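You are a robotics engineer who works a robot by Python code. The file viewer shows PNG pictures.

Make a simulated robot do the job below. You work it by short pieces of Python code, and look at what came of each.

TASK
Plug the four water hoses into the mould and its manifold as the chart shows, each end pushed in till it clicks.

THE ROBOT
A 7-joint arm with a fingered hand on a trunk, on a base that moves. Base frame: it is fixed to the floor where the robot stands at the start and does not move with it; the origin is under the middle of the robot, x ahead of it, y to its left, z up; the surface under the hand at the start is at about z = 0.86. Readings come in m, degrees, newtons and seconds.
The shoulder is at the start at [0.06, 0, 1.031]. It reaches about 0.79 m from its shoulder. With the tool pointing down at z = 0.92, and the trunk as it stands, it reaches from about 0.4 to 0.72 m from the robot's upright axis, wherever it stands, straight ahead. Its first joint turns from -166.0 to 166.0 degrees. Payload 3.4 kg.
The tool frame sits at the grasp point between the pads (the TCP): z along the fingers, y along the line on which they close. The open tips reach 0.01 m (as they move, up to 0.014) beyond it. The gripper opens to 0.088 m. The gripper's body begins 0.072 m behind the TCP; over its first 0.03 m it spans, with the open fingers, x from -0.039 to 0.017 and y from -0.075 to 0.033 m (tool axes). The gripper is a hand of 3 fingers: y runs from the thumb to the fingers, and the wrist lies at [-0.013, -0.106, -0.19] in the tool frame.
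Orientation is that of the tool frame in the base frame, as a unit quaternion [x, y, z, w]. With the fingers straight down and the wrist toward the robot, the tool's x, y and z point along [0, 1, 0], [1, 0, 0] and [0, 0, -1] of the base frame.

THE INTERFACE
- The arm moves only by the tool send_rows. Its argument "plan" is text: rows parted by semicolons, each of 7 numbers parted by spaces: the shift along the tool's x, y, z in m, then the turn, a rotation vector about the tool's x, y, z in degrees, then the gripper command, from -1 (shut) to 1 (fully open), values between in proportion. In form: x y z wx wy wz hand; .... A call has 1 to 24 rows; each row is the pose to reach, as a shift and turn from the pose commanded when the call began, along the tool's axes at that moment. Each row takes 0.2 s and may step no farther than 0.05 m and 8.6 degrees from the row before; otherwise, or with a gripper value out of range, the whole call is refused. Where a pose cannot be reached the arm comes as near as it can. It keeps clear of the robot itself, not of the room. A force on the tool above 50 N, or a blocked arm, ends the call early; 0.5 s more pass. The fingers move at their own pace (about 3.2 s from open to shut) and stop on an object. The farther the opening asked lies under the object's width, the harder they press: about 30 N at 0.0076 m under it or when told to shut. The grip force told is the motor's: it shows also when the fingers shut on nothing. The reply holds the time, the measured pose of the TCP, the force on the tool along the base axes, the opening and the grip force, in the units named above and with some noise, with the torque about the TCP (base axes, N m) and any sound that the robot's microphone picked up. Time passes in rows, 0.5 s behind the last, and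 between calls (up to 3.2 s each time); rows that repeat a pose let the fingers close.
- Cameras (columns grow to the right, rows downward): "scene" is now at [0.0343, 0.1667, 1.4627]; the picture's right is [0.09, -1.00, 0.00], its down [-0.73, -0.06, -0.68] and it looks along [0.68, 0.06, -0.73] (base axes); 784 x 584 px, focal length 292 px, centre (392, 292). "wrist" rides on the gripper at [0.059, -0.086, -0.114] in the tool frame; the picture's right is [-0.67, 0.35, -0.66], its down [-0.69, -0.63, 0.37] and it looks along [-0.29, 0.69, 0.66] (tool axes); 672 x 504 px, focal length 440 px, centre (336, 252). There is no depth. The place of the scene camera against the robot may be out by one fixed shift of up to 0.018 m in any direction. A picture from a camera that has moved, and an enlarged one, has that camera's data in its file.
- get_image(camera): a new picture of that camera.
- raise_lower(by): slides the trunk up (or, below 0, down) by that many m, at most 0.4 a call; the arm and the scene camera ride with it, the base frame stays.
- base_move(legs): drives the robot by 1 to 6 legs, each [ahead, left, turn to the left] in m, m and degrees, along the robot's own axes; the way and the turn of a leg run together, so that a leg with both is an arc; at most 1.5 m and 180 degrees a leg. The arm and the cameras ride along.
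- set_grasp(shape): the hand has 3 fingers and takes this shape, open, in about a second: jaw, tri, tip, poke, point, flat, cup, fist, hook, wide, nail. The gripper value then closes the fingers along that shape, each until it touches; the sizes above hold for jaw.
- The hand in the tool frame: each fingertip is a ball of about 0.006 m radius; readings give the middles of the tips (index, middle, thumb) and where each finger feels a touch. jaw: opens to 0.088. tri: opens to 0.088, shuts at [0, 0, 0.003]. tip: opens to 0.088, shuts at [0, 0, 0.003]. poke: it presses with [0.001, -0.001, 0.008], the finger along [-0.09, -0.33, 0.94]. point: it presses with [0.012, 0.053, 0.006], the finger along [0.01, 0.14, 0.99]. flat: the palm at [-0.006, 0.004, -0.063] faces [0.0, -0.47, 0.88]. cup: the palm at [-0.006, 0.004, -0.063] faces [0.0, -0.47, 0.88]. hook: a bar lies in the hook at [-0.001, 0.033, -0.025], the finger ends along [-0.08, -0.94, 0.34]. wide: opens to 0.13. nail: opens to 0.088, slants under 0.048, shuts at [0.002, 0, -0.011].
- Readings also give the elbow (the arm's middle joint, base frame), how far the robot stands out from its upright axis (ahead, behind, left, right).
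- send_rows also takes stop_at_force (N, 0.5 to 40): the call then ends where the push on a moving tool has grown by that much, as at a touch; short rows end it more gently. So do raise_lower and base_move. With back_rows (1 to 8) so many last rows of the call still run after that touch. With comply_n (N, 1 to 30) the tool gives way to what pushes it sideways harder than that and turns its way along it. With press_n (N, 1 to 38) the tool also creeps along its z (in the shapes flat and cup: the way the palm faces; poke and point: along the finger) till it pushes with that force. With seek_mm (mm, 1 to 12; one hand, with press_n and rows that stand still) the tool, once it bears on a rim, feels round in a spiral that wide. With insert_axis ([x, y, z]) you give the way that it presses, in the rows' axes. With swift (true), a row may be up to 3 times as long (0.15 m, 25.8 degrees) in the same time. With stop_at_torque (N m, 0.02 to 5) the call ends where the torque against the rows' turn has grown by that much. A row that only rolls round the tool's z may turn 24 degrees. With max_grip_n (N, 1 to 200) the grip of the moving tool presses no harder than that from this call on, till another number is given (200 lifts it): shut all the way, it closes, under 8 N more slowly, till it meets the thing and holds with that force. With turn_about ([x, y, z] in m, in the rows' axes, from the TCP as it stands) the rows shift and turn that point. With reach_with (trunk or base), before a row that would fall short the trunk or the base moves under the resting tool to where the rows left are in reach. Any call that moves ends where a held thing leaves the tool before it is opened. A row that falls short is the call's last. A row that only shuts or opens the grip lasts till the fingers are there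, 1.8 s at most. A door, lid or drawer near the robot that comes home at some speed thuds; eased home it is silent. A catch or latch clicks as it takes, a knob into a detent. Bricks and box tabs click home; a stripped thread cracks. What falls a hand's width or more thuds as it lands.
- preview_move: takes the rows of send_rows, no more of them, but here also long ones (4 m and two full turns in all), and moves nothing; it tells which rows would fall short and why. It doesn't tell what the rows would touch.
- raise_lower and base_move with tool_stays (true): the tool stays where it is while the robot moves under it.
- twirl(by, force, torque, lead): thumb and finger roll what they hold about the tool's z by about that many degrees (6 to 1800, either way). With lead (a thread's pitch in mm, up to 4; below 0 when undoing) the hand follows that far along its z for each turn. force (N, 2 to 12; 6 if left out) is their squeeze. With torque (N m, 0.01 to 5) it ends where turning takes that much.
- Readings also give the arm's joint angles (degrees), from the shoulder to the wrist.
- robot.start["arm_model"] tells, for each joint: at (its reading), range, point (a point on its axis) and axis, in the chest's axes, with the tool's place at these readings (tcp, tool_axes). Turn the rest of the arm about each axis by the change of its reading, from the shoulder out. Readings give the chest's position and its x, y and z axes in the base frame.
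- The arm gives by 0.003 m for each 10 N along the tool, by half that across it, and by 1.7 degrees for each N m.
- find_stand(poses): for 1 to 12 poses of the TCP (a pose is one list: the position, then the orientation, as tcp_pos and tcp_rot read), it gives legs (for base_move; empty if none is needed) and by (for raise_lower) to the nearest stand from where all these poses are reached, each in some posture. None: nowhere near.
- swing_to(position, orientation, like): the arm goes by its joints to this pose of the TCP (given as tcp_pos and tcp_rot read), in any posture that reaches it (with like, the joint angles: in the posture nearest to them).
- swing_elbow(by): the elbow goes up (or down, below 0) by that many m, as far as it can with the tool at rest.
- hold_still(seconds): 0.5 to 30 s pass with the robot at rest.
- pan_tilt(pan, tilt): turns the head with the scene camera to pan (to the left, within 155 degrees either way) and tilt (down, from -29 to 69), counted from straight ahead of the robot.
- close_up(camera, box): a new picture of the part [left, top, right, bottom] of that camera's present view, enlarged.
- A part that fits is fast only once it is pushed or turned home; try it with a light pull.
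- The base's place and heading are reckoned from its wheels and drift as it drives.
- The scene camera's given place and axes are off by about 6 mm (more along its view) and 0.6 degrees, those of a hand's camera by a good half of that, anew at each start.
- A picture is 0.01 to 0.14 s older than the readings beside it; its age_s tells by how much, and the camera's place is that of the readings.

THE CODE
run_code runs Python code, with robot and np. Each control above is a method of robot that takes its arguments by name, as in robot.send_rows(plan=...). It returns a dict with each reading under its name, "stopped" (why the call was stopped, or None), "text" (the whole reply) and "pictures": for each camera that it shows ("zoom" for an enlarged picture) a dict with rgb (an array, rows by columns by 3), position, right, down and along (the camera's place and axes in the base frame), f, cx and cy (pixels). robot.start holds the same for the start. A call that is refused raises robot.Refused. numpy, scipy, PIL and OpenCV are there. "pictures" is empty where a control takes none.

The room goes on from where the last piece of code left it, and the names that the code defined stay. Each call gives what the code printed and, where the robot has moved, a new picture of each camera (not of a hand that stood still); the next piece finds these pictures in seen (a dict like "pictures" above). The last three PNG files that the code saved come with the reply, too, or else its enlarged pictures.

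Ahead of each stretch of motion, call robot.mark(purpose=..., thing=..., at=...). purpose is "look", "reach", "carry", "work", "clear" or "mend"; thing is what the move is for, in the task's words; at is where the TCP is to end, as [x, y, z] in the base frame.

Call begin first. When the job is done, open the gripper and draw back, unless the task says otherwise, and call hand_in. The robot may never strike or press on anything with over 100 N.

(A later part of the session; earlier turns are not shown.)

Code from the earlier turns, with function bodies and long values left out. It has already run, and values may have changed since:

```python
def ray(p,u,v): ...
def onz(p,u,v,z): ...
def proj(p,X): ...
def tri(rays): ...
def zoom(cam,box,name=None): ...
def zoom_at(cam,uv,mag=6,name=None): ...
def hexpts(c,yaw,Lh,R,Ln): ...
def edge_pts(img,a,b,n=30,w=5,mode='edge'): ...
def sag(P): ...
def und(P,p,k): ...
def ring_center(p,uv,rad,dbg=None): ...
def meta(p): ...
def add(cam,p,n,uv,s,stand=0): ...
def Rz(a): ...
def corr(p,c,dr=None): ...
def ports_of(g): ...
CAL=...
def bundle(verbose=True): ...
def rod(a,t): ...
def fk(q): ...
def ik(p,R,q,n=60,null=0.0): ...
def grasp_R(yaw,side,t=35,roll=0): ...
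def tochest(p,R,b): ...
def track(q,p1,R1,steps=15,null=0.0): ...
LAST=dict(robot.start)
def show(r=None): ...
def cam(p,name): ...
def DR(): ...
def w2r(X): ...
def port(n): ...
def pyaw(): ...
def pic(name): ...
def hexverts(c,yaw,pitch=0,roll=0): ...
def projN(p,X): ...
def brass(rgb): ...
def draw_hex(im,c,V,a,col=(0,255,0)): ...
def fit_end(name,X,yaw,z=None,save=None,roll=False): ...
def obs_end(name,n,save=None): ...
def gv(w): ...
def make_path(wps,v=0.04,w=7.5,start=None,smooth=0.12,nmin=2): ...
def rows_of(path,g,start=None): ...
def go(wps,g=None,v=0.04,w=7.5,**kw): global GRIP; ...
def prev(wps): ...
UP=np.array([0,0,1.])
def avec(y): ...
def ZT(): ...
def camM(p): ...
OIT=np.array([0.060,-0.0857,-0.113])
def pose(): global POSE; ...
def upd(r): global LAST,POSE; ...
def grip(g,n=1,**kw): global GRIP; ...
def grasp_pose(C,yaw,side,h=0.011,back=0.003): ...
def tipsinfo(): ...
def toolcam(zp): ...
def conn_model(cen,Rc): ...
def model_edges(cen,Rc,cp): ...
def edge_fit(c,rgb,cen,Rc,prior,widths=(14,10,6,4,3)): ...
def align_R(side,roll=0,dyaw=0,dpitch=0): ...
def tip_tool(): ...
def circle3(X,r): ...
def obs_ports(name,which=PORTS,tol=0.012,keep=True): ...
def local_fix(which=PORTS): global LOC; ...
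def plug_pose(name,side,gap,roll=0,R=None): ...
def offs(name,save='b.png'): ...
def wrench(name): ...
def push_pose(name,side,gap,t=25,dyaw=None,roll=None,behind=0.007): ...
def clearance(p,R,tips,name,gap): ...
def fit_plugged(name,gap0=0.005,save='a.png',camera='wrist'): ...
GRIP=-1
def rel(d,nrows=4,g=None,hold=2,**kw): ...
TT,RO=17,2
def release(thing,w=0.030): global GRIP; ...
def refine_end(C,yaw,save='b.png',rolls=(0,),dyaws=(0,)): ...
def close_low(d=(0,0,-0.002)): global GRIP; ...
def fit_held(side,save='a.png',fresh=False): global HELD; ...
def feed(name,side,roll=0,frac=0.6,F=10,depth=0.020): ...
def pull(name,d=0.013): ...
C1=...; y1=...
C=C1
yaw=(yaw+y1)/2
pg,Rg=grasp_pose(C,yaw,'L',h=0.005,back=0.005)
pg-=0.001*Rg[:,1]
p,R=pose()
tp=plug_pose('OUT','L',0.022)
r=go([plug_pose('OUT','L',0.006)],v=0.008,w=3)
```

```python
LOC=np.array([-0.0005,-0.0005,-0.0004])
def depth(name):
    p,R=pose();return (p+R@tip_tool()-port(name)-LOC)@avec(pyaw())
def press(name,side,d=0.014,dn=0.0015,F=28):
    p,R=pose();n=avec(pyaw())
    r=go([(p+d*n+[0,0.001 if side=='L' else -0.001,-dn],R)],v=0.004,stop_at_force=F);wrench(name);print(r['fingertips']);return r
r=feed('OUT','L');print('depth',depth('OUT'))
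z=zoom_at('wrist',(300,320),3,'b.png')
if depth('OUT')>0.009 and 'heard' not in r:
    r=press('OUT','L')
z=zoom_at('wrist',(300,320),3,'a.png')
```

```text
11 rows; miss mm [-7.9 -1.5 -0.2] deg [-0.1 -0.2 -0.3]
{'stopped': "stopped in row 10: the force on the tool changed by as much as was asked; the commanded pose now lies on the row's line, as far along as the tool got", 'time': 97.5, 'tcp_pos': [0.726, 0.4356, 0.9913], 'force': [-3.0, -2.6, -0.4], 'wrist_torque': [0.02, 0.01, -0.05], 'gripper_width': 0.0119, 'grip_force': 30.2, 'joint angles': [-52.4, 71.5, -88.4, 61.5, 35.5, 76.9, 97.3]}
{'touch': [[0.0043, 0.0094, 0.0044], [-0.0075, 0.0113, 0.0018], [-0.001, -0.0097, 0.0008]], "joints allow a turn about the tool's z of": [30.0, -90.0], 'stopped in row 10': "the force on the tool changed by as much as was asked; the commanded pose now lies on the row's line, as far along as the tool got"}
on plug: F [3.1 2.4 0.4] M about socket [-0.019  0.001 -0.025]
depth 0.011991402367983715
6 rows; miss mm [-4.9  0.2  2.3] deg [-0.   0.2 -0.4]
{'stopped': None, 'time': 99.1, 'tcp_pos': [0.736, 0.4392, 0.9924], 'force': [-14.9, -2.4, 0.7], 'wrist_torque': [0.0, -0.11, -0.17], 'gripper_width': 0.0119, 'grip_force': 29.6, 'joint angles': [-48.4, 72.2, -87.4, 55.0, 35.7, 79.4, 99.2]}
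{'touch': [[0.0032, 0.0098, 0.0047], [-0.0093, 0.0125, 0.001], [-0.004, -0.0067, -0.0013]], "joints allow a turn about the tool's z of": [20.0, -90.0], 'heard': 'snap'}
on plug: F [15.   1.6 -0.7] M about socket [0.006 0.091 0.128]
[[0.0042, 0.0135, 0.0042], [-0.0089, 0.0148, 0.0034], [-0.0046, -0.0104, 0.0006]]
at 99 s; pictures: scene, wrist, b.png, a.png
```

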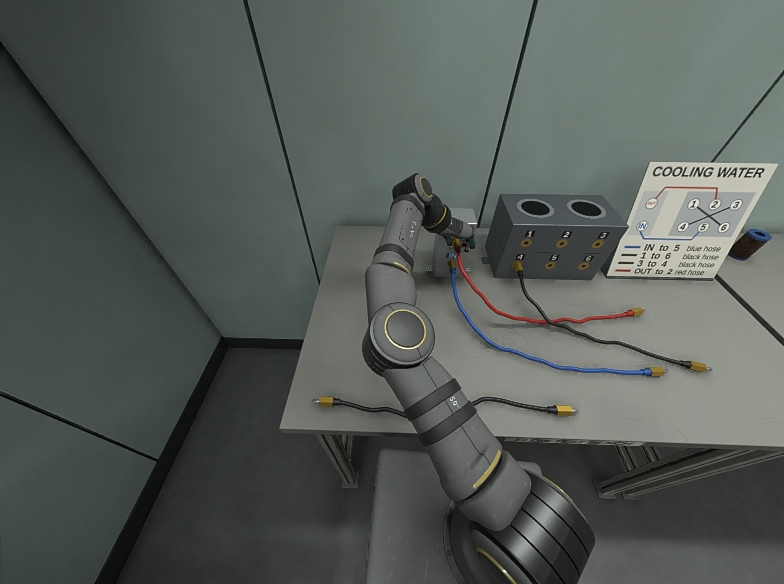

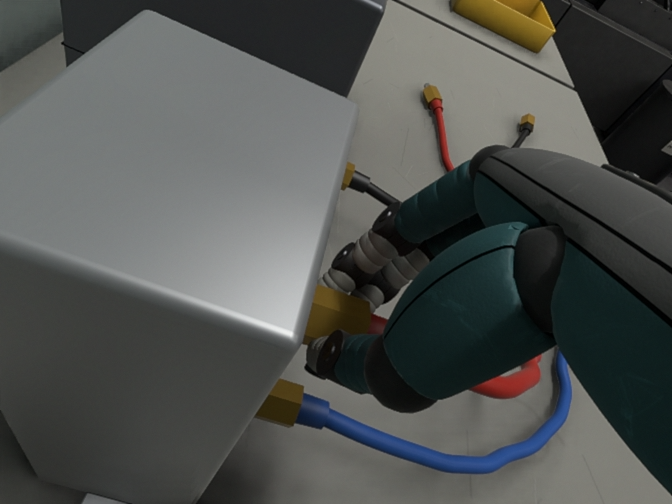

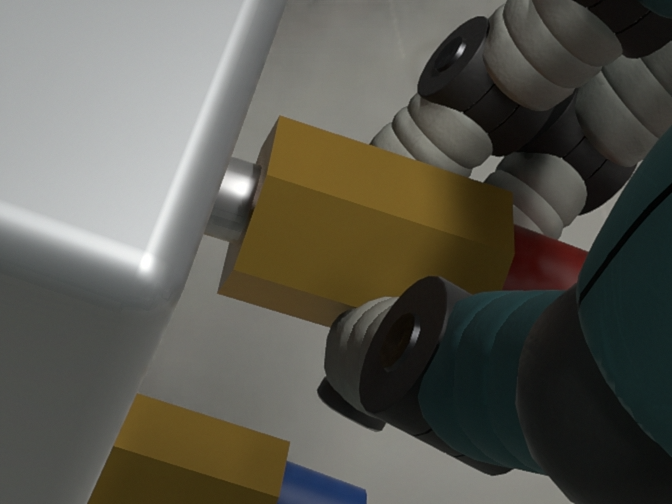

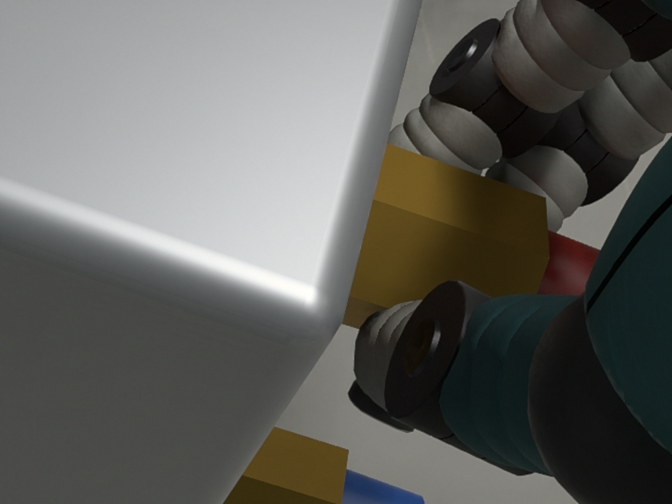

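```python
r=pull('OUT',0.011)
if r['mean force'][0]>1.0:
    release('red hose end in OUT')
    z=zoom_at('wrist',(250,330),2.5,'a.png')
    c=cam(pic('scene'),'scene')
    EN={}
    for nme,uv,y0 in (('bluR',(657,372),-90),('redR',(637,313),-75),('bk1R',(699,367),-100),('bk2R',(565,411),-87),('bk2L',(325,403),92)):
        EN[nme]=fit_end('scene',onz(c,*uv,0.871),y0,roll=True)[:2]
```

```text
{'stopped': None, 'time': 100.4, 'tcp_pos': [0.7333, 0.4393, 0.9904], 'force': [4.6, -1.6, 1.9], 'wrist_torque': [-0.02, -0.09, 0.02], 'gripper_width': 0.0119, 'grip_force': 30.0, 'joint angles': [-51.3, 71.6, -87.9, 59.5, 35.4, 77.1, 98.1]}
{'mean force': [4.28, -1.48, 1.14], 'touch': [[0.0033, 0.0095, 0.0037], [-0.0071, 0.0118, 0.0008], [-0.0009, -0.0079, 0.0007]], "joints allow a turn about the tool's z of": [20.0, -90.0]}
on plug: F [-4.2  1.7 -1.1] M about socket [ 0.023  0.061 -0.055]
{'stopped': None, 'time': 104.0, 'tcp_pos': [0.7157, 0.442, 1.027], 'force': [0.9, 0.5, -0.5], 'wrist_torque': [-0.02, 0.02, 0.0], 'gripper_width': 0.0286, 'grip_force': 0.1, 'joint angles': [-54.0, 67.4, -89.8, 61.2, 33.0, 79.9, 95.9]}
{"joints allow a turn about the tool's z of": [30.0, -90.0]}
scene end [0.4894 0.0065 0.8707] yaw -80.3 roll -2 grow -1.5 rms 2.14 px (0.36 mm/px)
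scene end [ 0.6583 -0.0285  0.8707] yaw -68.3 roll 2 grow -1.1 rms 1.88 px (0.43 mm/px)
scene end [ 0.5104 -0.09    0.8707] yaw -101.5 roll -2 grow -1.2 rms 2.13 px (0.37 mm/px)
scene end [0.3845 0.2307 0.8707] yaw -86.2 roll 1 grow -1.0 rms 1.19 px (0.33 mm/px)
scene end [0.3586 0.7017 0.8707] yaw 92.6 roll 1 grow -1.0 rms 0.37 px (0.34 mm/px)
at 104 s; pictures: scene, wrist, a.png
```

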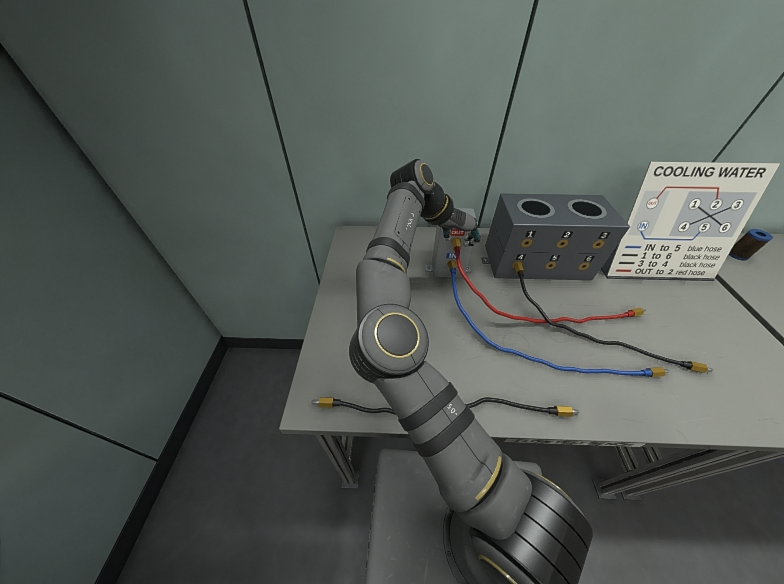

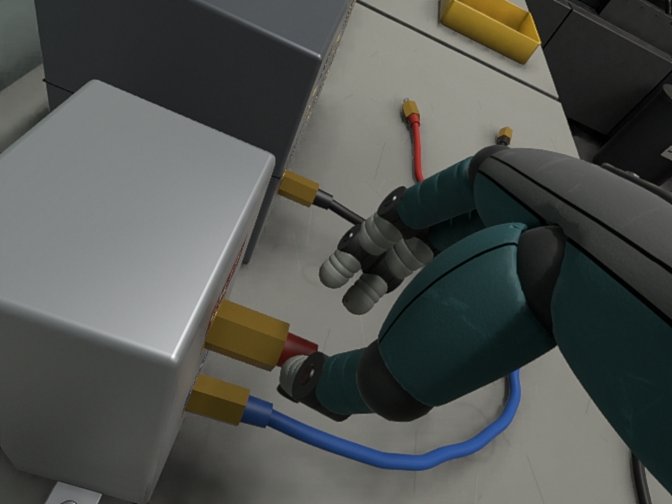

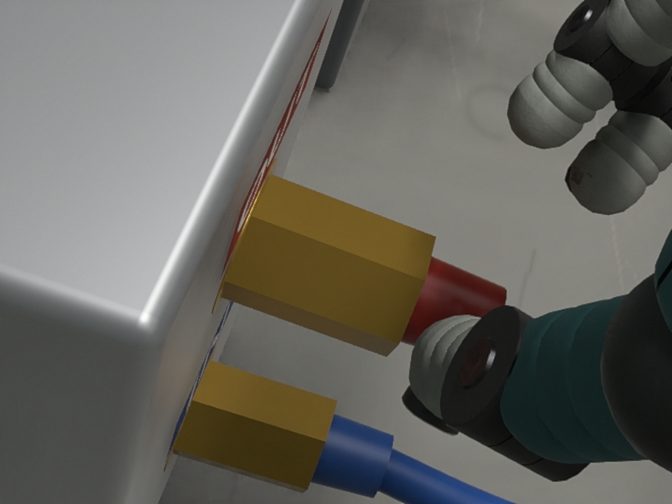

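```python
n=avec(pyaw())
def prev_long(wps,shift=np.zeros(3),first=()):
    path=list(first)+[(a-shift,b) for a,b in wps]
    r=robot.preview_move(plan=rows_of(path,GRIP));print(r['text'].split('fingertips')[0]);return r
def seq(nme,side,pt_,t=22,dy=0):
    C_,y_=EN[nme];tt=17 if side=='L' else 12;Rg_=grasp_R(y_,side,tt,2);Ri_=grasp_R(pyaw()+dy,side,t)
    return [(C_+UP*0.06,Rg_),(C_,Rg_),(C_+UP*0.06,Rg_),(port(pt_)-0.06*n,Ri_),(port(pt_)-0.008*n,Ri_),(port(pt_)-0.04*n+UP*0.05,Ri_)]
p,R=pose();first=[(np.array([0.56,0.38,1.04]),grasp_R(-35,'L',17))]
EN['bk2Lx']=(np.array([0.44,0.35,0.871]),125)
for sh in ([0,0,0],[0.02,-0.18,0],[0.03,-0.27,0]):
    sh=np.array(sh);print('shift',sh)
    W=seq('bluR','L','5')+seq('bk2R','L','6');prev_long(W,sh,first)
    b=[*(np.array(LAST['chest position'])+sh)[:2],0,1.031];q=np.array(LAST['joint angles'])
    q,e,ps=track(q,*tochest(first[0][0]+sh,first[0][1],b),steps=6,null=0.1)
    for i,tp in enumerate(W+seq('bk1R','L','3')+seq('redR','R','2',15,8)+seq('bk2Lx','R','1',15)):
        q,e,ps=track(q,*tochest(*tp,b),steps=6,null=0.1)
        if i%6 in(1,4):print('  ',i//6,q.round(0),round(e,4),np.linalg.norm(ps[5]-ps[1]).round(3),(ps[3]+[b[0],b[1],b[3]]).round(2))
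```

```text
shift [0 0 0]
every row is in reach

   0 [  5.  70. -62.  66.  16.  78. 125.] 0.0 0.516 [0.42 0.35 1.11]
   0 [-13.  58. -51.  66.  15.  38.  77.] 0.0 0.516 [0.41 0.43 1.15]
   1 [-52.  66. -83. 124.  29.  75. 127.] 0.0 0.332 [0.35 0.57 1.13]
   1 [  5.  64. -44.  48.  16.  41.  70.] 0.0 0.55 [0.42 0.35 1.12]
   2 [ 41.  86. -46.   8.  11. 109. 143.] 0.0605 0.574 [0.35 0.21 1.03]
   2 [-125.  -61. -114.   59.  -91.   66. -172.] 0.4632 0.531 [0.33 0.22 1.15]
   3 [-121.  -84.  -94.   16.  -52.   66.  -75.] 0.0362 0.575 [0.34 0.2  1.06]
   3 [-143.  -76.  -87.   11.  -47.  108. -119.] 0.0945 0.575 [0.39 0.27 1.09]
   4 [-164.  -84. -106.    2. -105.   91. -172.] 0.5602 0.572 [0.43 0.36 1.05]
   4 [-141.  -76.  -87.   26.  -46.   96. -103.] 0.0435 0.572 [0.39 0.27 1.1 ]
shift [ 0.02 -0.18  0.  ]
every row is in reach

   0 [-36.  66. -75. 102.  25.  77. 129.] 0.0 0.415 [0.41 0.33 1.13]
   0 [-45.  59. -64.  80.  17.  45.  92.] 0.0 0.484 [0.38 0.36 1.15]
   1 [-88.  65. -84. 129.  37.  93. 151.] 0.0 0.311 [0.23 0.45 1.14]
   1 [-32.  57. -61.  78.  18.  39.  82.] 0.0 0.487 [0.4  0.32 1.16]
   2 [ -2.  70. -64.  67.  23.  94. 143.] 0.0 0.514 [0.44 0.2  1.1 ]
   2 [-30.  48. -59.  73.   9.  48.  83.] 0.0 0.501 [0.39 0.3  1.19]
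   3 [ 65.  41.  37.  94.  16.  23. -81.] 0.0 0.44 [0.29 0.05 1.21]
   3 [  24.   68.   46.   19.   -3.   97. -110.] 0.0159 0.575 [0.43 0.14 1.11]
   4 [  31.   61.   76.  107.  -36.   98. -154.] 0.0 0.396 [0.41 0.13 1.15]
   4 [ 27.  58.  53.  45.  -6.  76. -96.] 0.0 0.554 [0.41 0.14 1.15]
shift [ 0.03 -0.27  0.  ]
every row is in reach

   0 [-53.  66. -78. 110.  28.  83. 135.] 0.0 0.387 [0.37 0.3  1.13]
   0 [-55.  61. -65.  76.  16.  53. 101.] 0.0 0.492 [0.36 0.3  1.14]
   1 [-98.  62. -81. 122.  42. 101. 167.] 0.0001 0.339 [0.2  0.36 1.15]
   1 [-46.  59. -65.  81.  17.  44.  91.] 0.0 0.479 [0.38 0.27 1.15]
   2 [-22.  68. -70.  86.  28.  93. 145.] 0.0 0.465 [0.44 0.19 1.12]
   2 [-45.  50. -64.  76.   9.  53.  91.] 0.0 0.493 [0.37 0.25 1.19]
   3 [ 60.  30.  39. 111.  25.  12. -80.] 0.0 0.383 [0.3  0.   1.24]
   3 [  23.   62.   52.   36.   -5.   85. -102.] 0.0001 0.564 [0.43 0.06 1.14]
   4 [  12.   63.   72.   96.  -31.   96. -147.] 0.0 0.435 [0.44 0.11 1.14]
   4 [ 21.  54.  53.  54.  -6.  66. -88.] 0.0 0.541 [0.42 0.07 1.17]
at 104 s; pictures: scene, wrist
```

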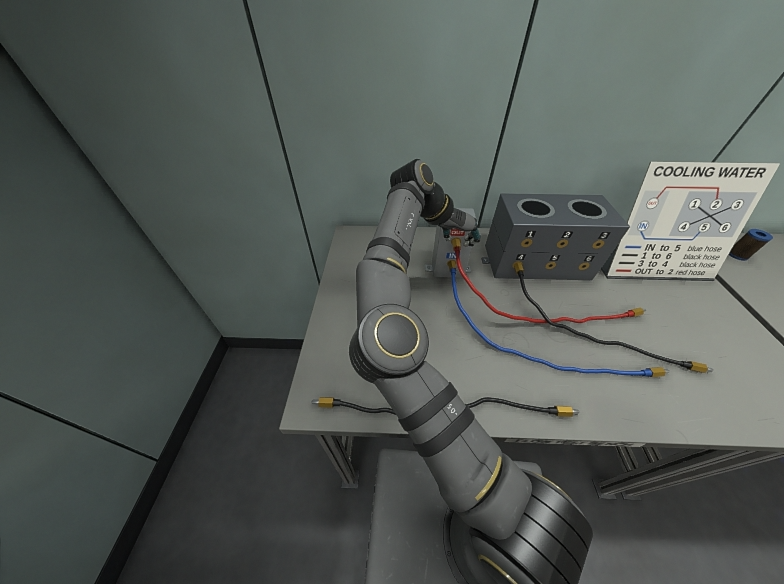

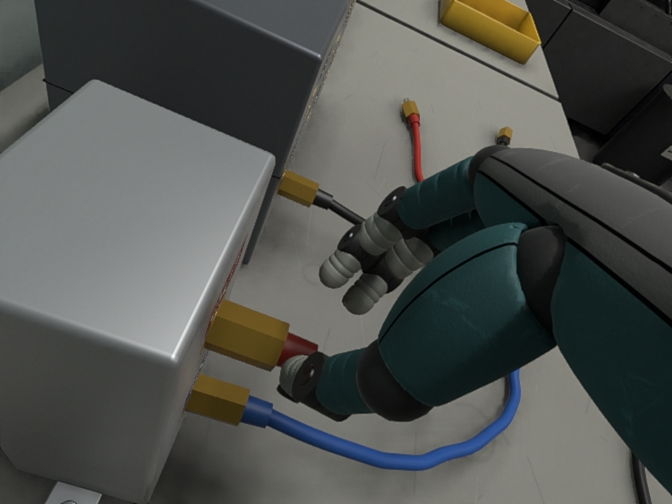

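```python
C,yaw=EN['bluR']
robot.mark(purpose='reach',thing='right end of the blue hose',at=C.tolist())
r=go([(np.array([0.54,0.33,1.02]),grasp_R(-55,'L',17,2))],v=0.035,w=7.5)
r=upd(robot.base_move(legs=[[0.025,-0.22,0]]));STAND=3;show();print(r['robot x, y, heading'],r['chest position'])
obs_ports('scene',['1','2','3','5','6']);s=bundle()
```

```text
9 rows; miss mm [ 0.3 -1.5  0.3] deg [-0.2  0.   0.2]
{'stopped': None, 'time': 106.4, 'tcp_pos': [0.5409, 0.328, 1.0208], 'force': [-0.8, 0.1, 0.0], 'wrist_torque': [-0.02, -0.03, 0.04], 'gripper_width': 0.0286, 'grip_force': 0.1, 'joint angles': [-59.9, 68.6, -100.2, 89.9, 25.7, 97.6, 110.0]}
{"joints allow a turn about the tool's z of": [60.0, -130.0]}
{'stopped': None, 'time': 108.4, 'tcp_pos': [0.5675, 0.1047, 1.0213], 'force': [-1.0, -0.1, -1.2], 'wrist_torque': [-0.03, -0.01, 0.01], 'gripper_width': 0.0286, 'grip_force': 0.2, 'joint angles': [-59.9, 68.6, -100.2, 89.9, 25.6, 97.5, 109.9]}
[0.1349, 0.1726, -0.1] [0.1391, 0.1754, 1.0286]
scene 2 err 3.7 mm res 5.75 size 0.77 0.68 False
scene 3 err 21.6 mm res 4.69 size 1.65 0.35 False
scene 5 err 3.9 mm res 0.28 size 1.00 1.01 True
rms 0.73 max 3.7
scene [ 0.018   0.012  -0.0036 -0.0049 -0.0062 -0.0031] [0.0014 0.0012 0.0006 0.0014 0.0016 0.0017]
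wrist [-0.0017  0.0029  0.0019 -0.0024  0.      0.0037] [0.0004 0.0007 0.0005 0.0013 0.0013 0.0017]
g [0.7617 0.1671 0.0573 0.0897 0.9158 0.9908 0.747  0.436  0.9156 0.9903 0.8617] 
  [0.0011 0.0004 0.0027 0.0001 0.0006 0.0006 0.0016 0.0005 0.0008 0.0007 0.0007]
{1: array([-0.0041, -0.0035, -0.0007]), 2: array([-0.0049, -0.006 ,  0.0028]), 3: array([-0.0045, -0.0048,  0.0062]), 0: array([0., 0., 0.])}
at 108 s; pictures: scene, wrist, 367_zoom.png, 368_zoom.png, 369_zoom.png
```

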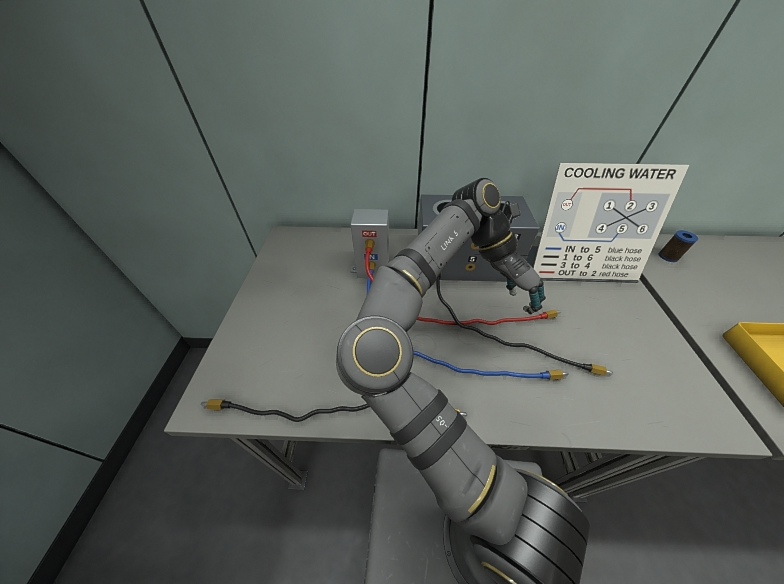

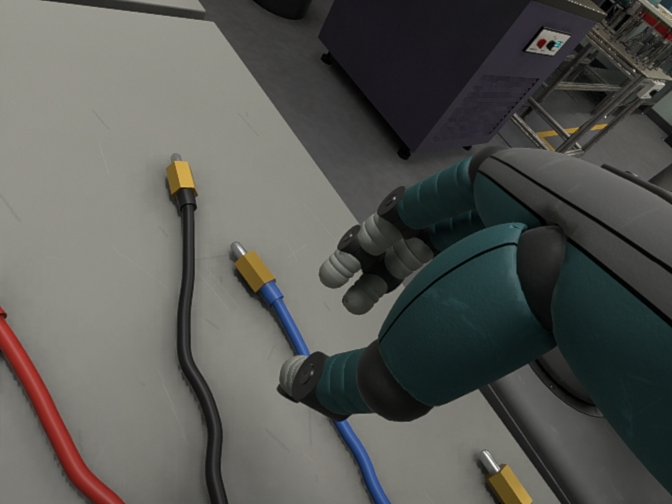

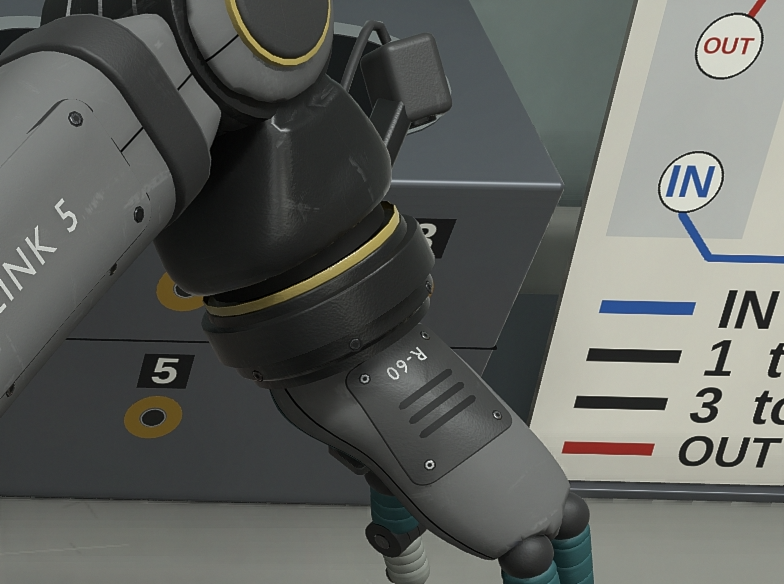

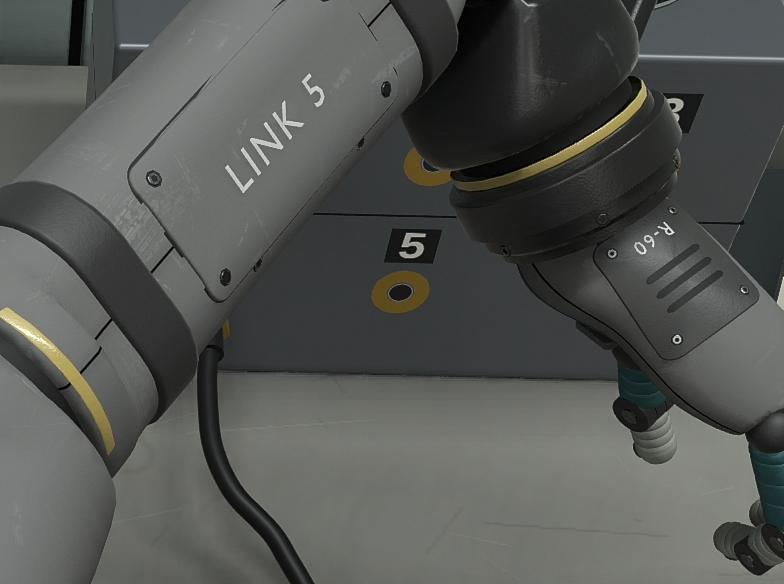

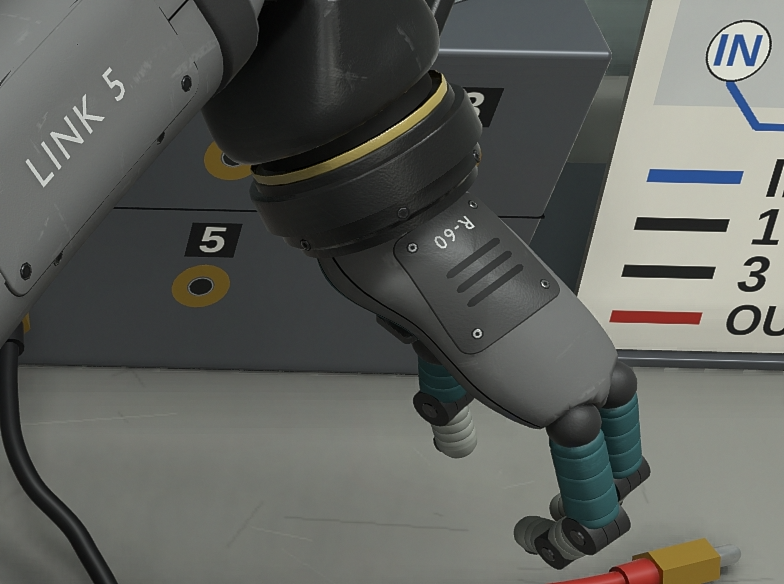

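```python
obs_end('scene','bk2L');s=bundle(False);print(CAL['dr'][3])
Cs,ys,*_=fit_end('scene',C,yaw,roll=True)
C,yaw,zp,u,d=fit_end('wrist',C,yaw,roll=True)
C,yaw,sc=refine_end(C,yaw,'a.png')
c=cam(pic('wrist'),'wrist');print([onz(c,*uv,0.866) for uv in ((187,260),(184,320),(188,360))])
pg,Rg=grasp_pose(C,yaw,'L',h=0.009,back=0.002)
r=go([(pg+UP*0.04-0.01*avec(yaw),Rg)],v=0.025,w=6)
C1,y1,sc=refine_end(C,yaw)
```

```text
scene end [0.359  0.6982 0.8707] yaw 93.0 roll -0 grow -0.9 rms 1.19 px (0.34 mm/px)
[-0.0053  0.0003 -0.0006]
scene end [0.4891 0.0031 0.8707] yaw -79.5 roll 1 grow -1.2 rms 1.23 px (0.36 mm/px)
wrist end [0.4917 0.0049 0.8707] yaw -79.4 roll 1 grow -1.7 rms 0.97 px (0.16 mm/px)
refined [0.4914 0.005  0.8705] shift mm [-0.4  0.1 -0.2] ypr [-79.6  -0.1  -1.6] score 65 68
[array([ 0.5349, -0.021 ,  0.866 ]), array([0.5542, 0.024 , 0.866 ]), array([0.5619, 0.0512, 0.866 ])]
9 rows; miss mm [-1.   1.2  0.2] deg [-0.   0.   0.1]
{'stopped': None, 'time': 110.6, 'tcp_pos': [0.4865, 0.0161, 0.9123], 'force': [-0.8, 0.0, 1.4], 'wrist_torque': [-0.02, 0.01, 0.0], 'gripper_width': 0.0286, 'grip_force': 0.1, 'joint angles': [-49.4, 75.6, -91.0, 106.8, 33.9, 89.2, 119.5]}
{"joints allow a turn about the tool's z of": [80.0, -100.0]}
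refined [0.4893 0.0044 0.8696] shift mm [-2.  -0.6 -0.9] ypr [-79.7  -0.3   0.3] score 133 135
at 111 s; pictures: scene, wrist, a.png, b.png
```

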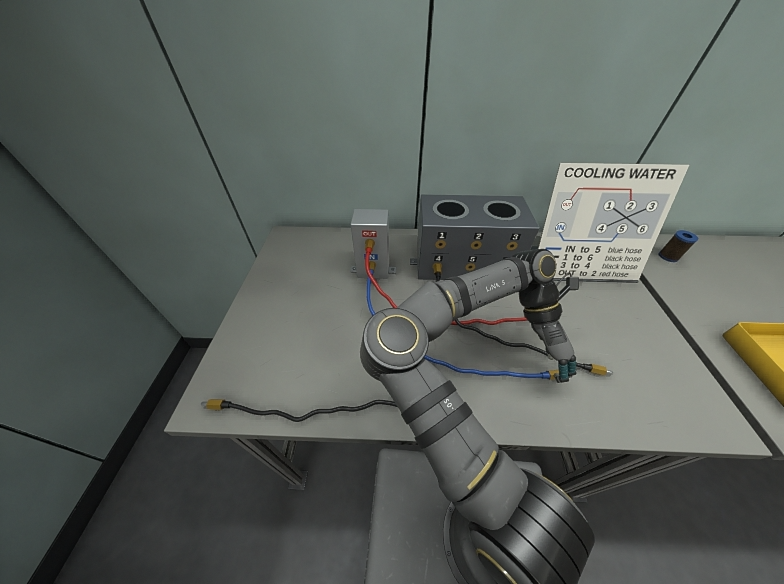

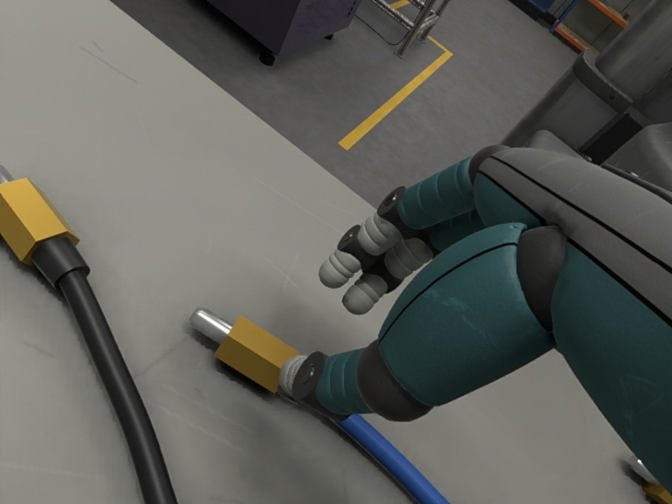

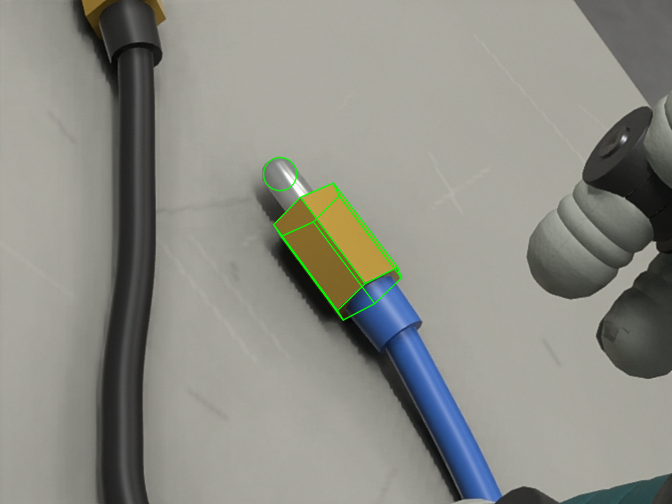

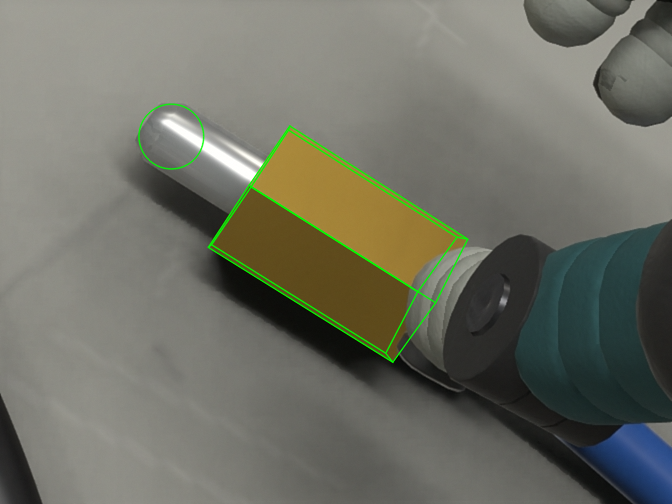

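```python
obs_ports('scene',['1','2','3','5']);s=bundle(False);print(CAL['dr'][3])
def pick(C,yaw,side,back):
    pg,Rg=grasp_pose(C,yaw,side,h=0.005,back=back);pg-=0.001*Rg[:,1]
    r=go([(pg+UP*0.022,Rg),(pg,Rg)],v=0.005,stop_at_force=6);print(pose()[0]);tipsinfo()
    z=zoom_at('wrist',(310,330),2.5,'b.png')
    if (r['stopped'] or r['force'][2]>2.5) and pose()[0][2]<0.8745:
        close_low();fit_held(side,fresh=True)
C=C1;yaw=y1;pick(C,yaw,'L',0.002)
```

```text
scene 1 err 0.2 mm res 0.29 size 1.00 1.01 True
scene 2 err 0.2 mm res 0.27 size 1.00 1.01 True
scene 3 err 0.1 mm res 0.28 size 0.99 1.01 True
scene 5 err 0.2 mm res 0.26 size 1.00 1.01 True
[-0.0055  0.0003 -0.0007]
12 rows; miss mm [ 0.1 -1.1  6. ] deg [-0.1  0.2 -0.3]
{'stopped': "stopped in row 12: the force on the tool changed by as much as was asked; the commanded pose now lies on the row's line, as far along as the tool got", 'time': 113.6, 'tcp_pos': [0.4875, 0.0035, 0.8722], 'force': [-0.5, 0.8, 3.8], 'wrist_torque': [0.01, 0.04, -0.01], 'gripper_width': 0.0291, 'grip_force': 0.1, 'joint angles': [-46.1, 79.2, -86.2, 106.3, 38.4, 85.6, 120.6]}
{'touch': [None, [-0.0128, 0.0191, 0.0106], None], "joints allow a turn about the tool's z of": [80.0, -100.0], 'stopped in row 12': "the force on the tool changed by as much as was asked; the commanded pose now lies on the row's line, as far along as the tool got"}
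[0.4892 0.0053 0.8726]
tip heights [np.float64(0.0119), np.float64(0.0081), np.float64(0.0089)] touch heights [None, np.float64(-0.0005), None]
{'stopped': None, 'time': 115.9, 'tcp_pos': [0.4894, 0.0038, 0.871], 'force': [-0.9, -0.8, 2.8], 'wrist_torque': [-0.01, 0.06, 0.01], 'gripper_width': 0.0154, 'grip_force': 30.3, 'joint angles': [-46.2, 79.3, -86.1, 106.3, 38.5, 85.6, 120.8]}
{'mean force': [-1.22, -0.39, 4.63], 'touch': [[0.005, 0.0118, 0.0033], [-0.01, 0.0103, 0.0021], [0.0022, -0.0058, 0.0006]], "joints allow a turn about the tool's z of": [80.0, -100.0]}
[[0.0049, 0.0151, 0.0031], [-0.0102, 0.0122, 0.0014], [0.0015, -0.009, 0.0017]] [0.4901 0.0067 0.8704]
tip heights [np.float64(0.0094), np.float64(0.0065), np.float64(0.0088)] touch heights [np.float64(0.0091), np.float64(0.0058), np.float64(0.0102)]
held score 111 / 124 cen [ 0.0016  0.003  -0.0029] axis [ 0.8592 -0.0019  0.5116] yaw -80.4 pitch -13.6
  tips in plug frame [[5.9, -12.5, 1.5], [-7.9, -12.2, -5.5], [2.3, 9.6, -8.2]]
at 116 s; pictures: scene, wrist, b.png, a.png
```

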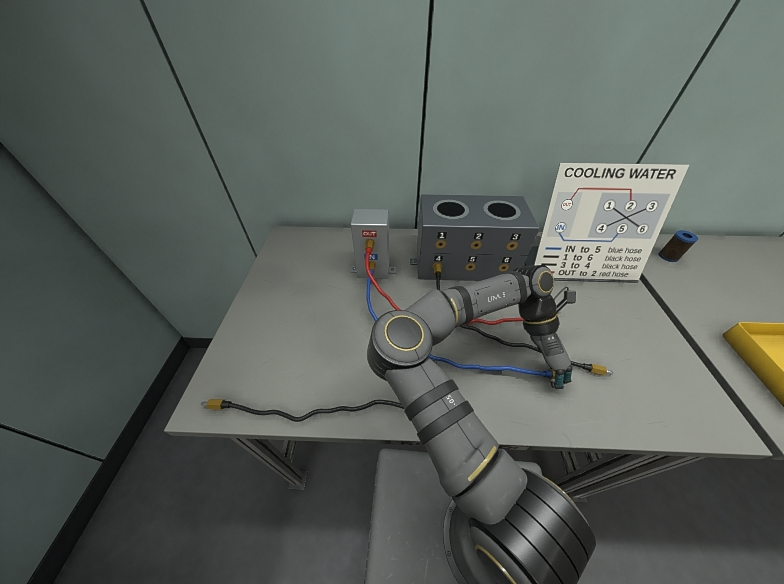

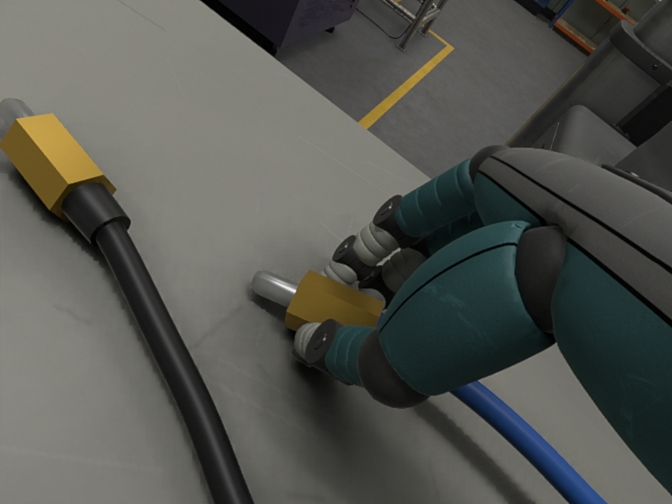

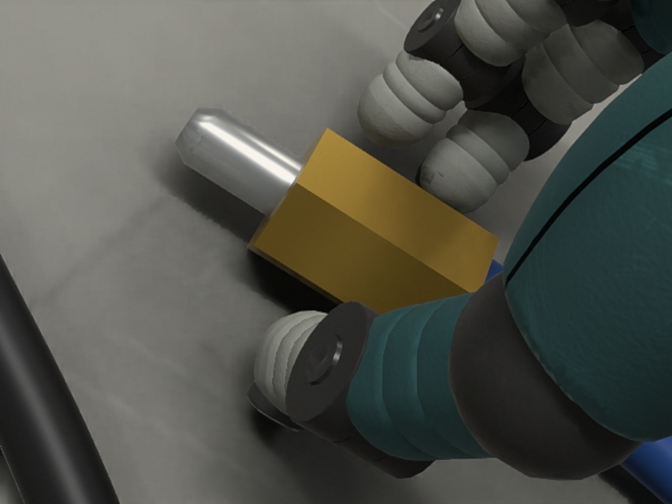

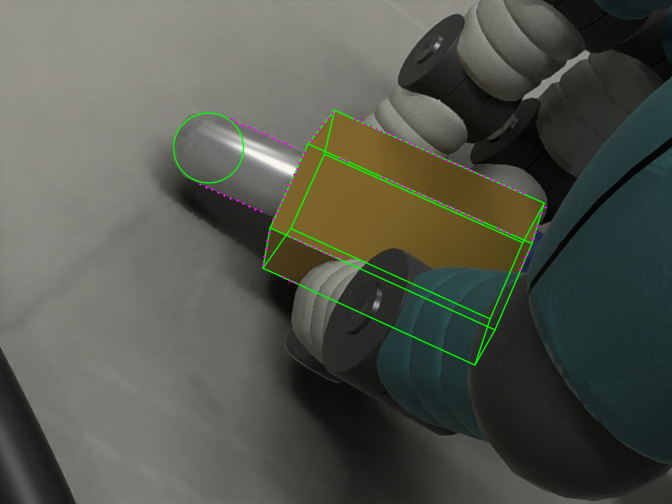

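```python
def camclear(name,side,roll):
    pp,Rp=plug_pose(name,side,-0.022,roll);Q=Rz(pyaw());print('camera at full push (in,left,up) rel port',(Q.T@(pp+Rp@OIT-port(name))).round(3))
LOC=np.zeros(3);p,R=pose();tp=plug_pose('5','L',0.022,roll=-8)
robot.mark(purpose='carry',thing='blue hose end to port 5',at=tp[0].tolist())
r=go([(p+[0.005,0,0.045],grasp_R(yaw+5,'L',TT+3,RO)),(np.array([0.61,0.09,0.935]),grasp_R(-28,'L',28,-4)),tp],v=0.025,w=7);print(r['fingertips'])
local_fix(['5','2','3','6']);fit_held('L',fresh=True);e=offs('5');camclear('5','L',-8)
```

```text
16 rows; miss mm [-3.1 -2.3 -0.5] deg [ 0.2 -0.1 -0.1]
{'stopped': None, 'time': 119.7, 'tcp_pos': [0.7127, 0.1652, 0.9146], 'force': [0.8, 0.2, 0.3], 'wrist_torque': [0.0, -0.02, 0.0], 'gripper_width': 0.0149, 'grip_force': 21.6, 'joint angles': [-65.7, 62.1, -80.5, 103.0, 47.3, 37.9, 77.7]}
{'touch': [[0.0055, 0.0107, 0.0029], [-0.0081, 0.0099, 0.0001], [0.0009, -0.0062, 0.0004]], "joints allow a turn about the tool's z of": [120.0, -360.0]}
[[0.0057, 0.0134, 0.0029], [-0.0099, 0.0119, 0.002], [0.0, -0.0113, 0.0016]]
local ['5', '6'] [-0.1 -0.9 -1. ] res [-0.4  0.4  0.4 -0.5]
held score 130 / 132 cen [ 0.0013  0.0023 -0.0025] axis [ 0.8383 -0.0546  0.5425] yaw 6.5 pitch -1.6
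  tips in plug frame [[6.0, -11.6, 1.6], [-7.5, -11.9, -6.4], [1.8, 11.5, -8.3]]
tip - port (in, left, up) mm [-25.1   1.3  -0.7] axis [ 0.9981  0.0558 -0.0276]
camera at full push (in,left,up) rel port [-0.014  0.069  0.135]
at 120 s; pictures: scene, wrist, a.png, b.png
```

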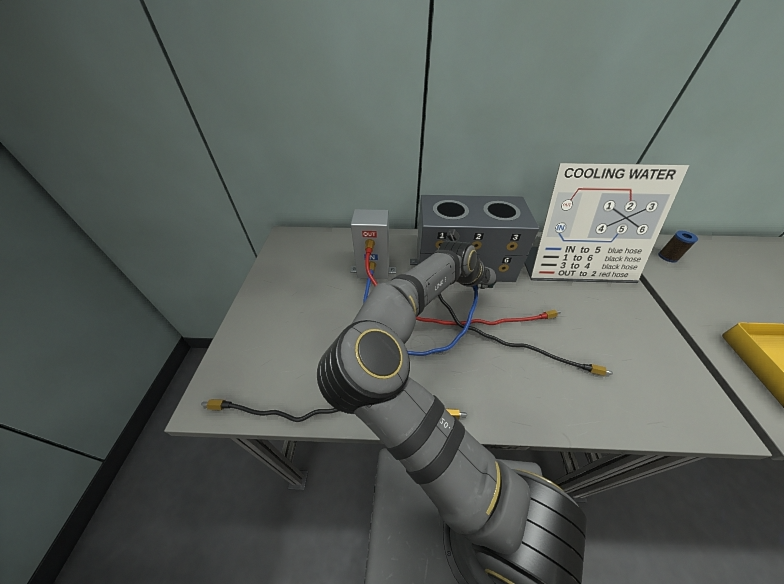

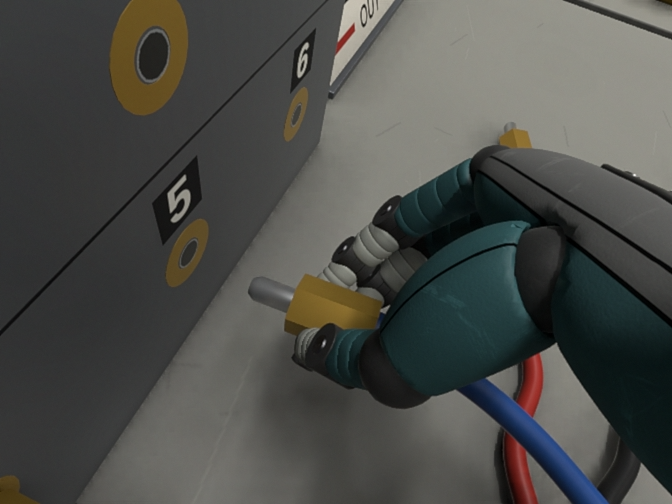

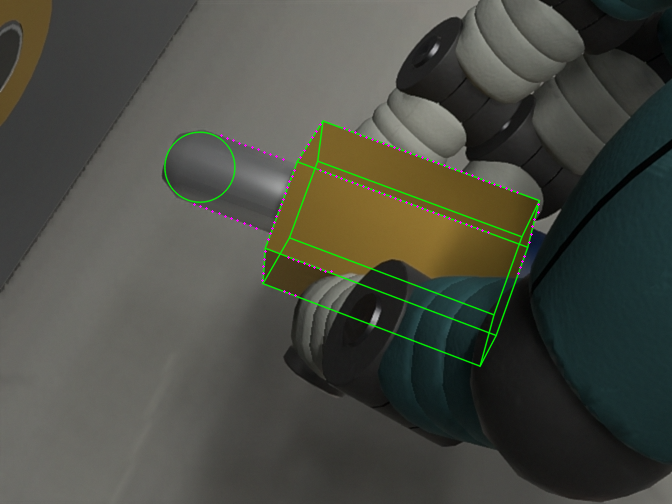

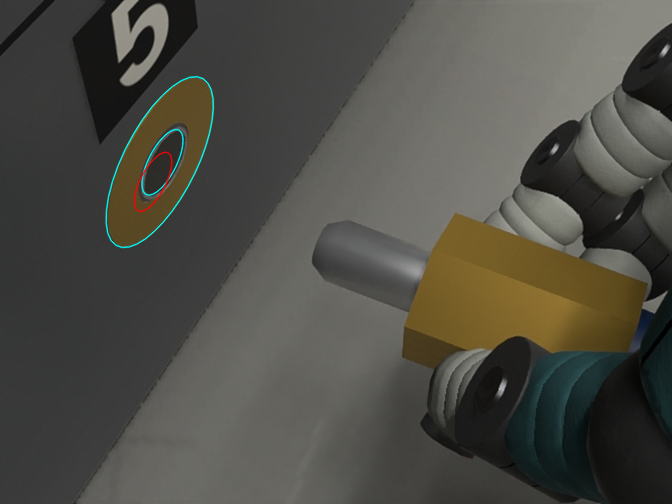

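```python
r=go([plug_pose('5','L',0.006,roll=-14)],v=0.008,w=3)
local_fix(['5','2','3','6']);fit_held('L');e=offs('5','c.png');camclear('5','L',-14)
if np.hypot(e[1],e[2])<0.003:
    r=feed('5','L',roll=-14);print('depth',depth('5'))
    fit_held('L');zoom_at('scene',(465,250),6,'b.png')
```

```text
5 rows; miss mm [ 1.8 -0.4  0.3] deg [-0.   0.1  0.2]
{'stopped': None, 'time': 121.2, 'tcp_pos': [0.7331, 0.1678, 0.9144], 'force': [0.0, 0.1, -0.3], 'wrist_torque': [-0.01, -0.04, 0.01], 'gripper_width': 0.0155, 'grip_force': 21.3, 'joint angles': [-60.0, 61.5, -78.0, 97.1, 49.6, 41.2, 80.6]}
{'touch': [[0.0045, 0.0114, 0.0027], [-0.0085, 0.0111, -0.0003], [-0.0001, -0.0073, 0.0008]], "joints allow a turn about the tool's z of": [120.0, -360.0]}
local ['5', '2', '6'] [ 0.8 -1.9 -0.7] res [ 0.7  0.6 -0.5 -0.8  0.3  1.3]
held score 132 / 135 cen [ 0.0011  0.0023 -0.0026] axis [ 0.8337 -0.081   0.5462] yaw 5.0 pitch -0.1
  tips in plug frame [[5.9, -11.7, 1.5], [-7.0, -13.3, -5.2], [2.5, 11.6, -8.0]]
tip - port (in, left, up) mm [-5.3  1.6 -0. ] axis [ 0.9996  0.0298 -0.0009]
camera at full push (in,left,up) rel port [-0.012  0.054  0.142]
11 rows; miss mm [-8.9 -0.9 -0.5] deg [ 0.   0.3 -0.1]
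{'stopped': "stopped in row 10: the force on the tool changed by as much as was asked; the commanded pose now lies on the row's line, as far along as the tool got", 'time': 123.8, 'tcp_pos': [0.7495, 0.1659, 0.9138], 'force': [-5.4, 0.9, -0.4], 'wrist_torque': [-0.01, -0.03, -0.05], 'gripper_width': 0.0145, 'grip_force': 30.3, 'joint angles': [-56.3, 63.7, -77.3, 91.2, 48.9, 44.0, 83.7]}
{'touch': [[0.0041, 0.0108, 0.0027], [-0.007, 0.0098, 0.0008], [-0.0011, -0.007, 0.001]], "joints allow a turn about the tool's z of": [110.0, -360.0], 'stopped in row 10': "the force on the tool changed by as much as was asked; the commanded pose now lies on the row's line, as far along as the tool got"}
on plug: F [ 5.3 -1.2  0.4] M about socket [0.008 0.021 0.078]
depth 0.011073420051624119
held score 120 / 126 cen [ 0.0001  0.0019 -0.0033] axis [ 0.8315 -0.129   0.5403] yaw 6.5 pitch 0.6
  tips in plug frame [[5.4, -12.6, 1.6], [-6.5, -11.1, -6.5], [2.9, 11.3, -7.7]]
at 124 s; pictures: scene, wrist, c.png, a.png, b.png
```

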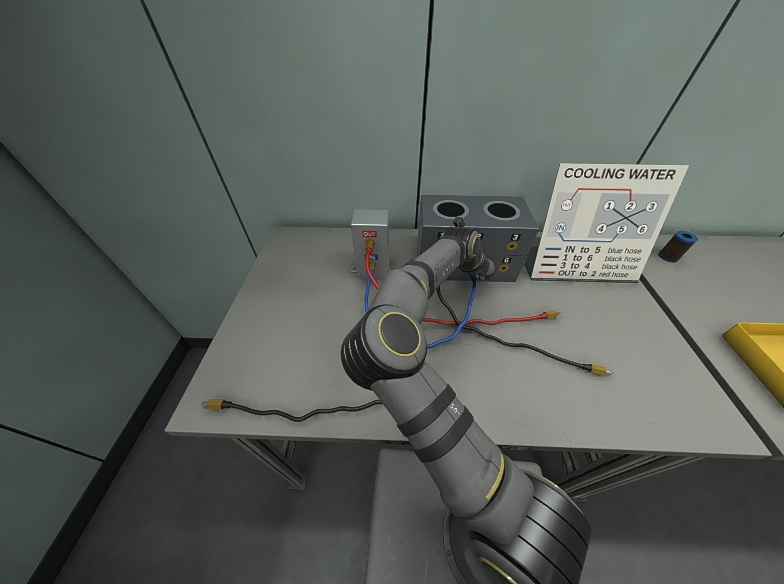

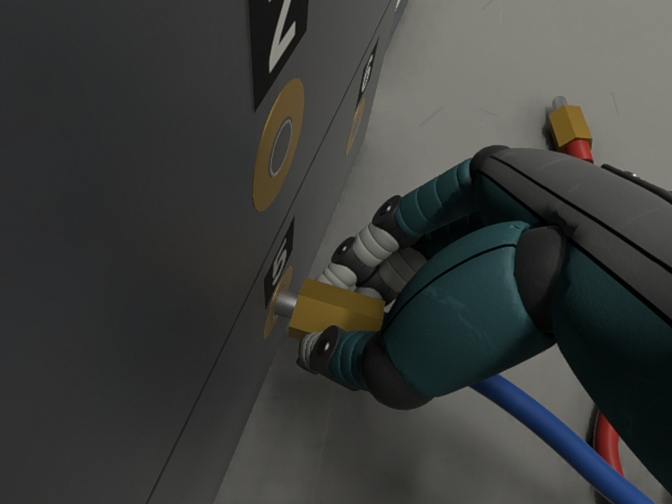

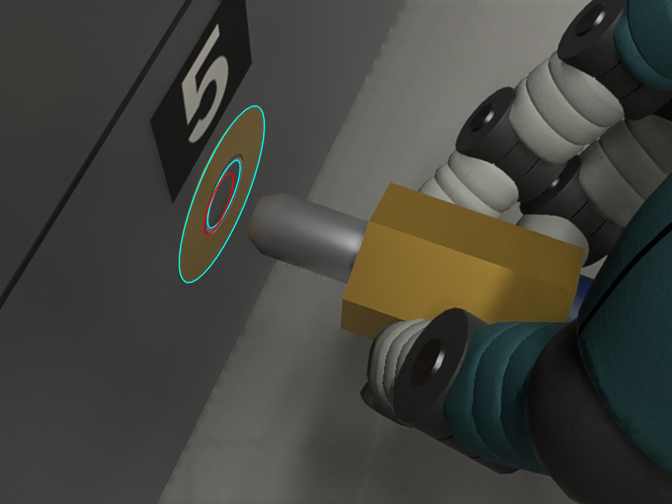

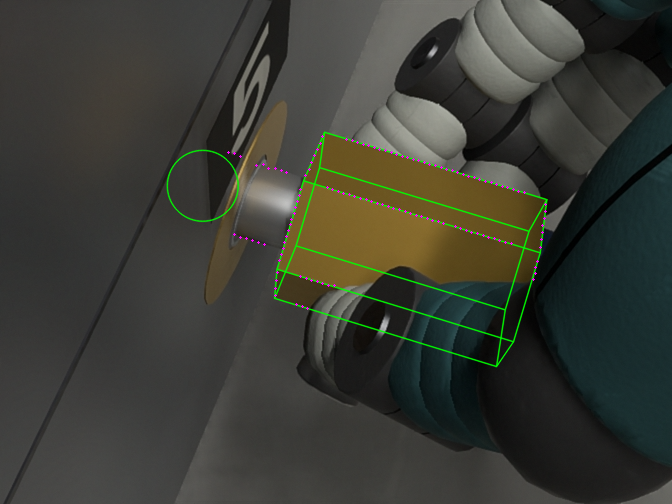

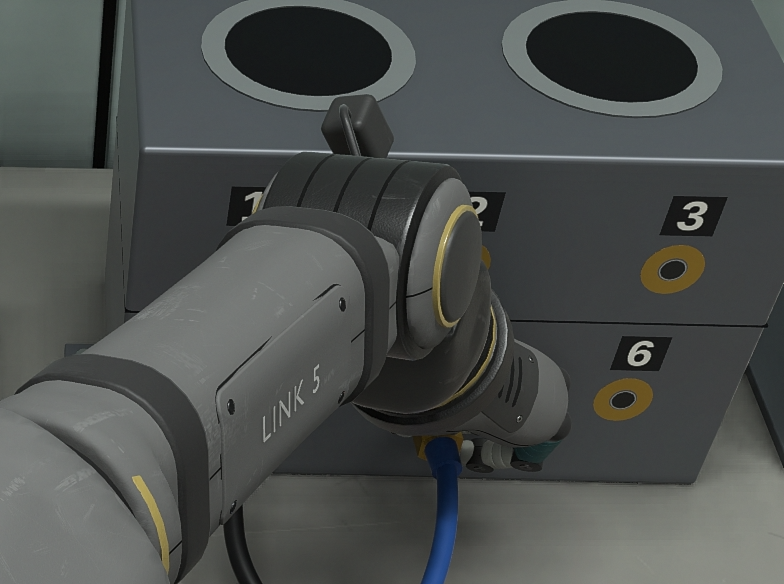

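```python
def press(name,side,d=0.014,dn=0.001,F=26,lat=0.002):
    p,R=pose();Q=Rz(pyaw())
    r=go([(p+Q@[d,lat if side=='L' else -lat,-dn],R)],v=0.004,stop_at_force=F);wrench(name);print(r['fingertips']);return r
r=press('5','L')
z=zoom_at('wrist',(310,320),3,'a.png')
```

```text
6 rows; miss mm [-12.   -2.   -1.1] deg [ 0.4  0.9 -1.7]
{'stopped': "stopped in row 6: the force on the tool changed by as much as was asked; the commanded pose now lies on the row's line, as far along as the tool got", 'time': 125.8, 'tcp_pos': [0.751, 0.166, 0.911], 'force': [-11.9, 0.9, -1.6], 'wrist_torque': [0.11, 0.07, -0.35], 'gripper_width': 0.0129, 'grip_force': 30.7, 'joint angles': [-55.1, 65.1, -77.1, 88.9, 48.2, 46.2, 86.4]}
{'touch': [[0.0128, 0.0087, 0.0044], [-0.0076, 0.0074, -0.0008], [0.0021, -0.0078, 0.0011]], "joints allow a turn about the tool's z of": [100.0, -360.0], 'heard': 'snap', 'stopped in row 6': "the force on the tool changed by as much as was asked; the commanded pose now lies on the row's line, as far along as the tool got"}
on plug: F [11.8 -1.6  1.6] M about socket [-0.121 -0.092  0.375]
[[0.0124, 0.0112, 0.0025], [-0.009, 0.0103, 0.001], [0.0014, -0.0111, 0.0016]]
at 126 s; pictures: scene, wrist, a.png
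```

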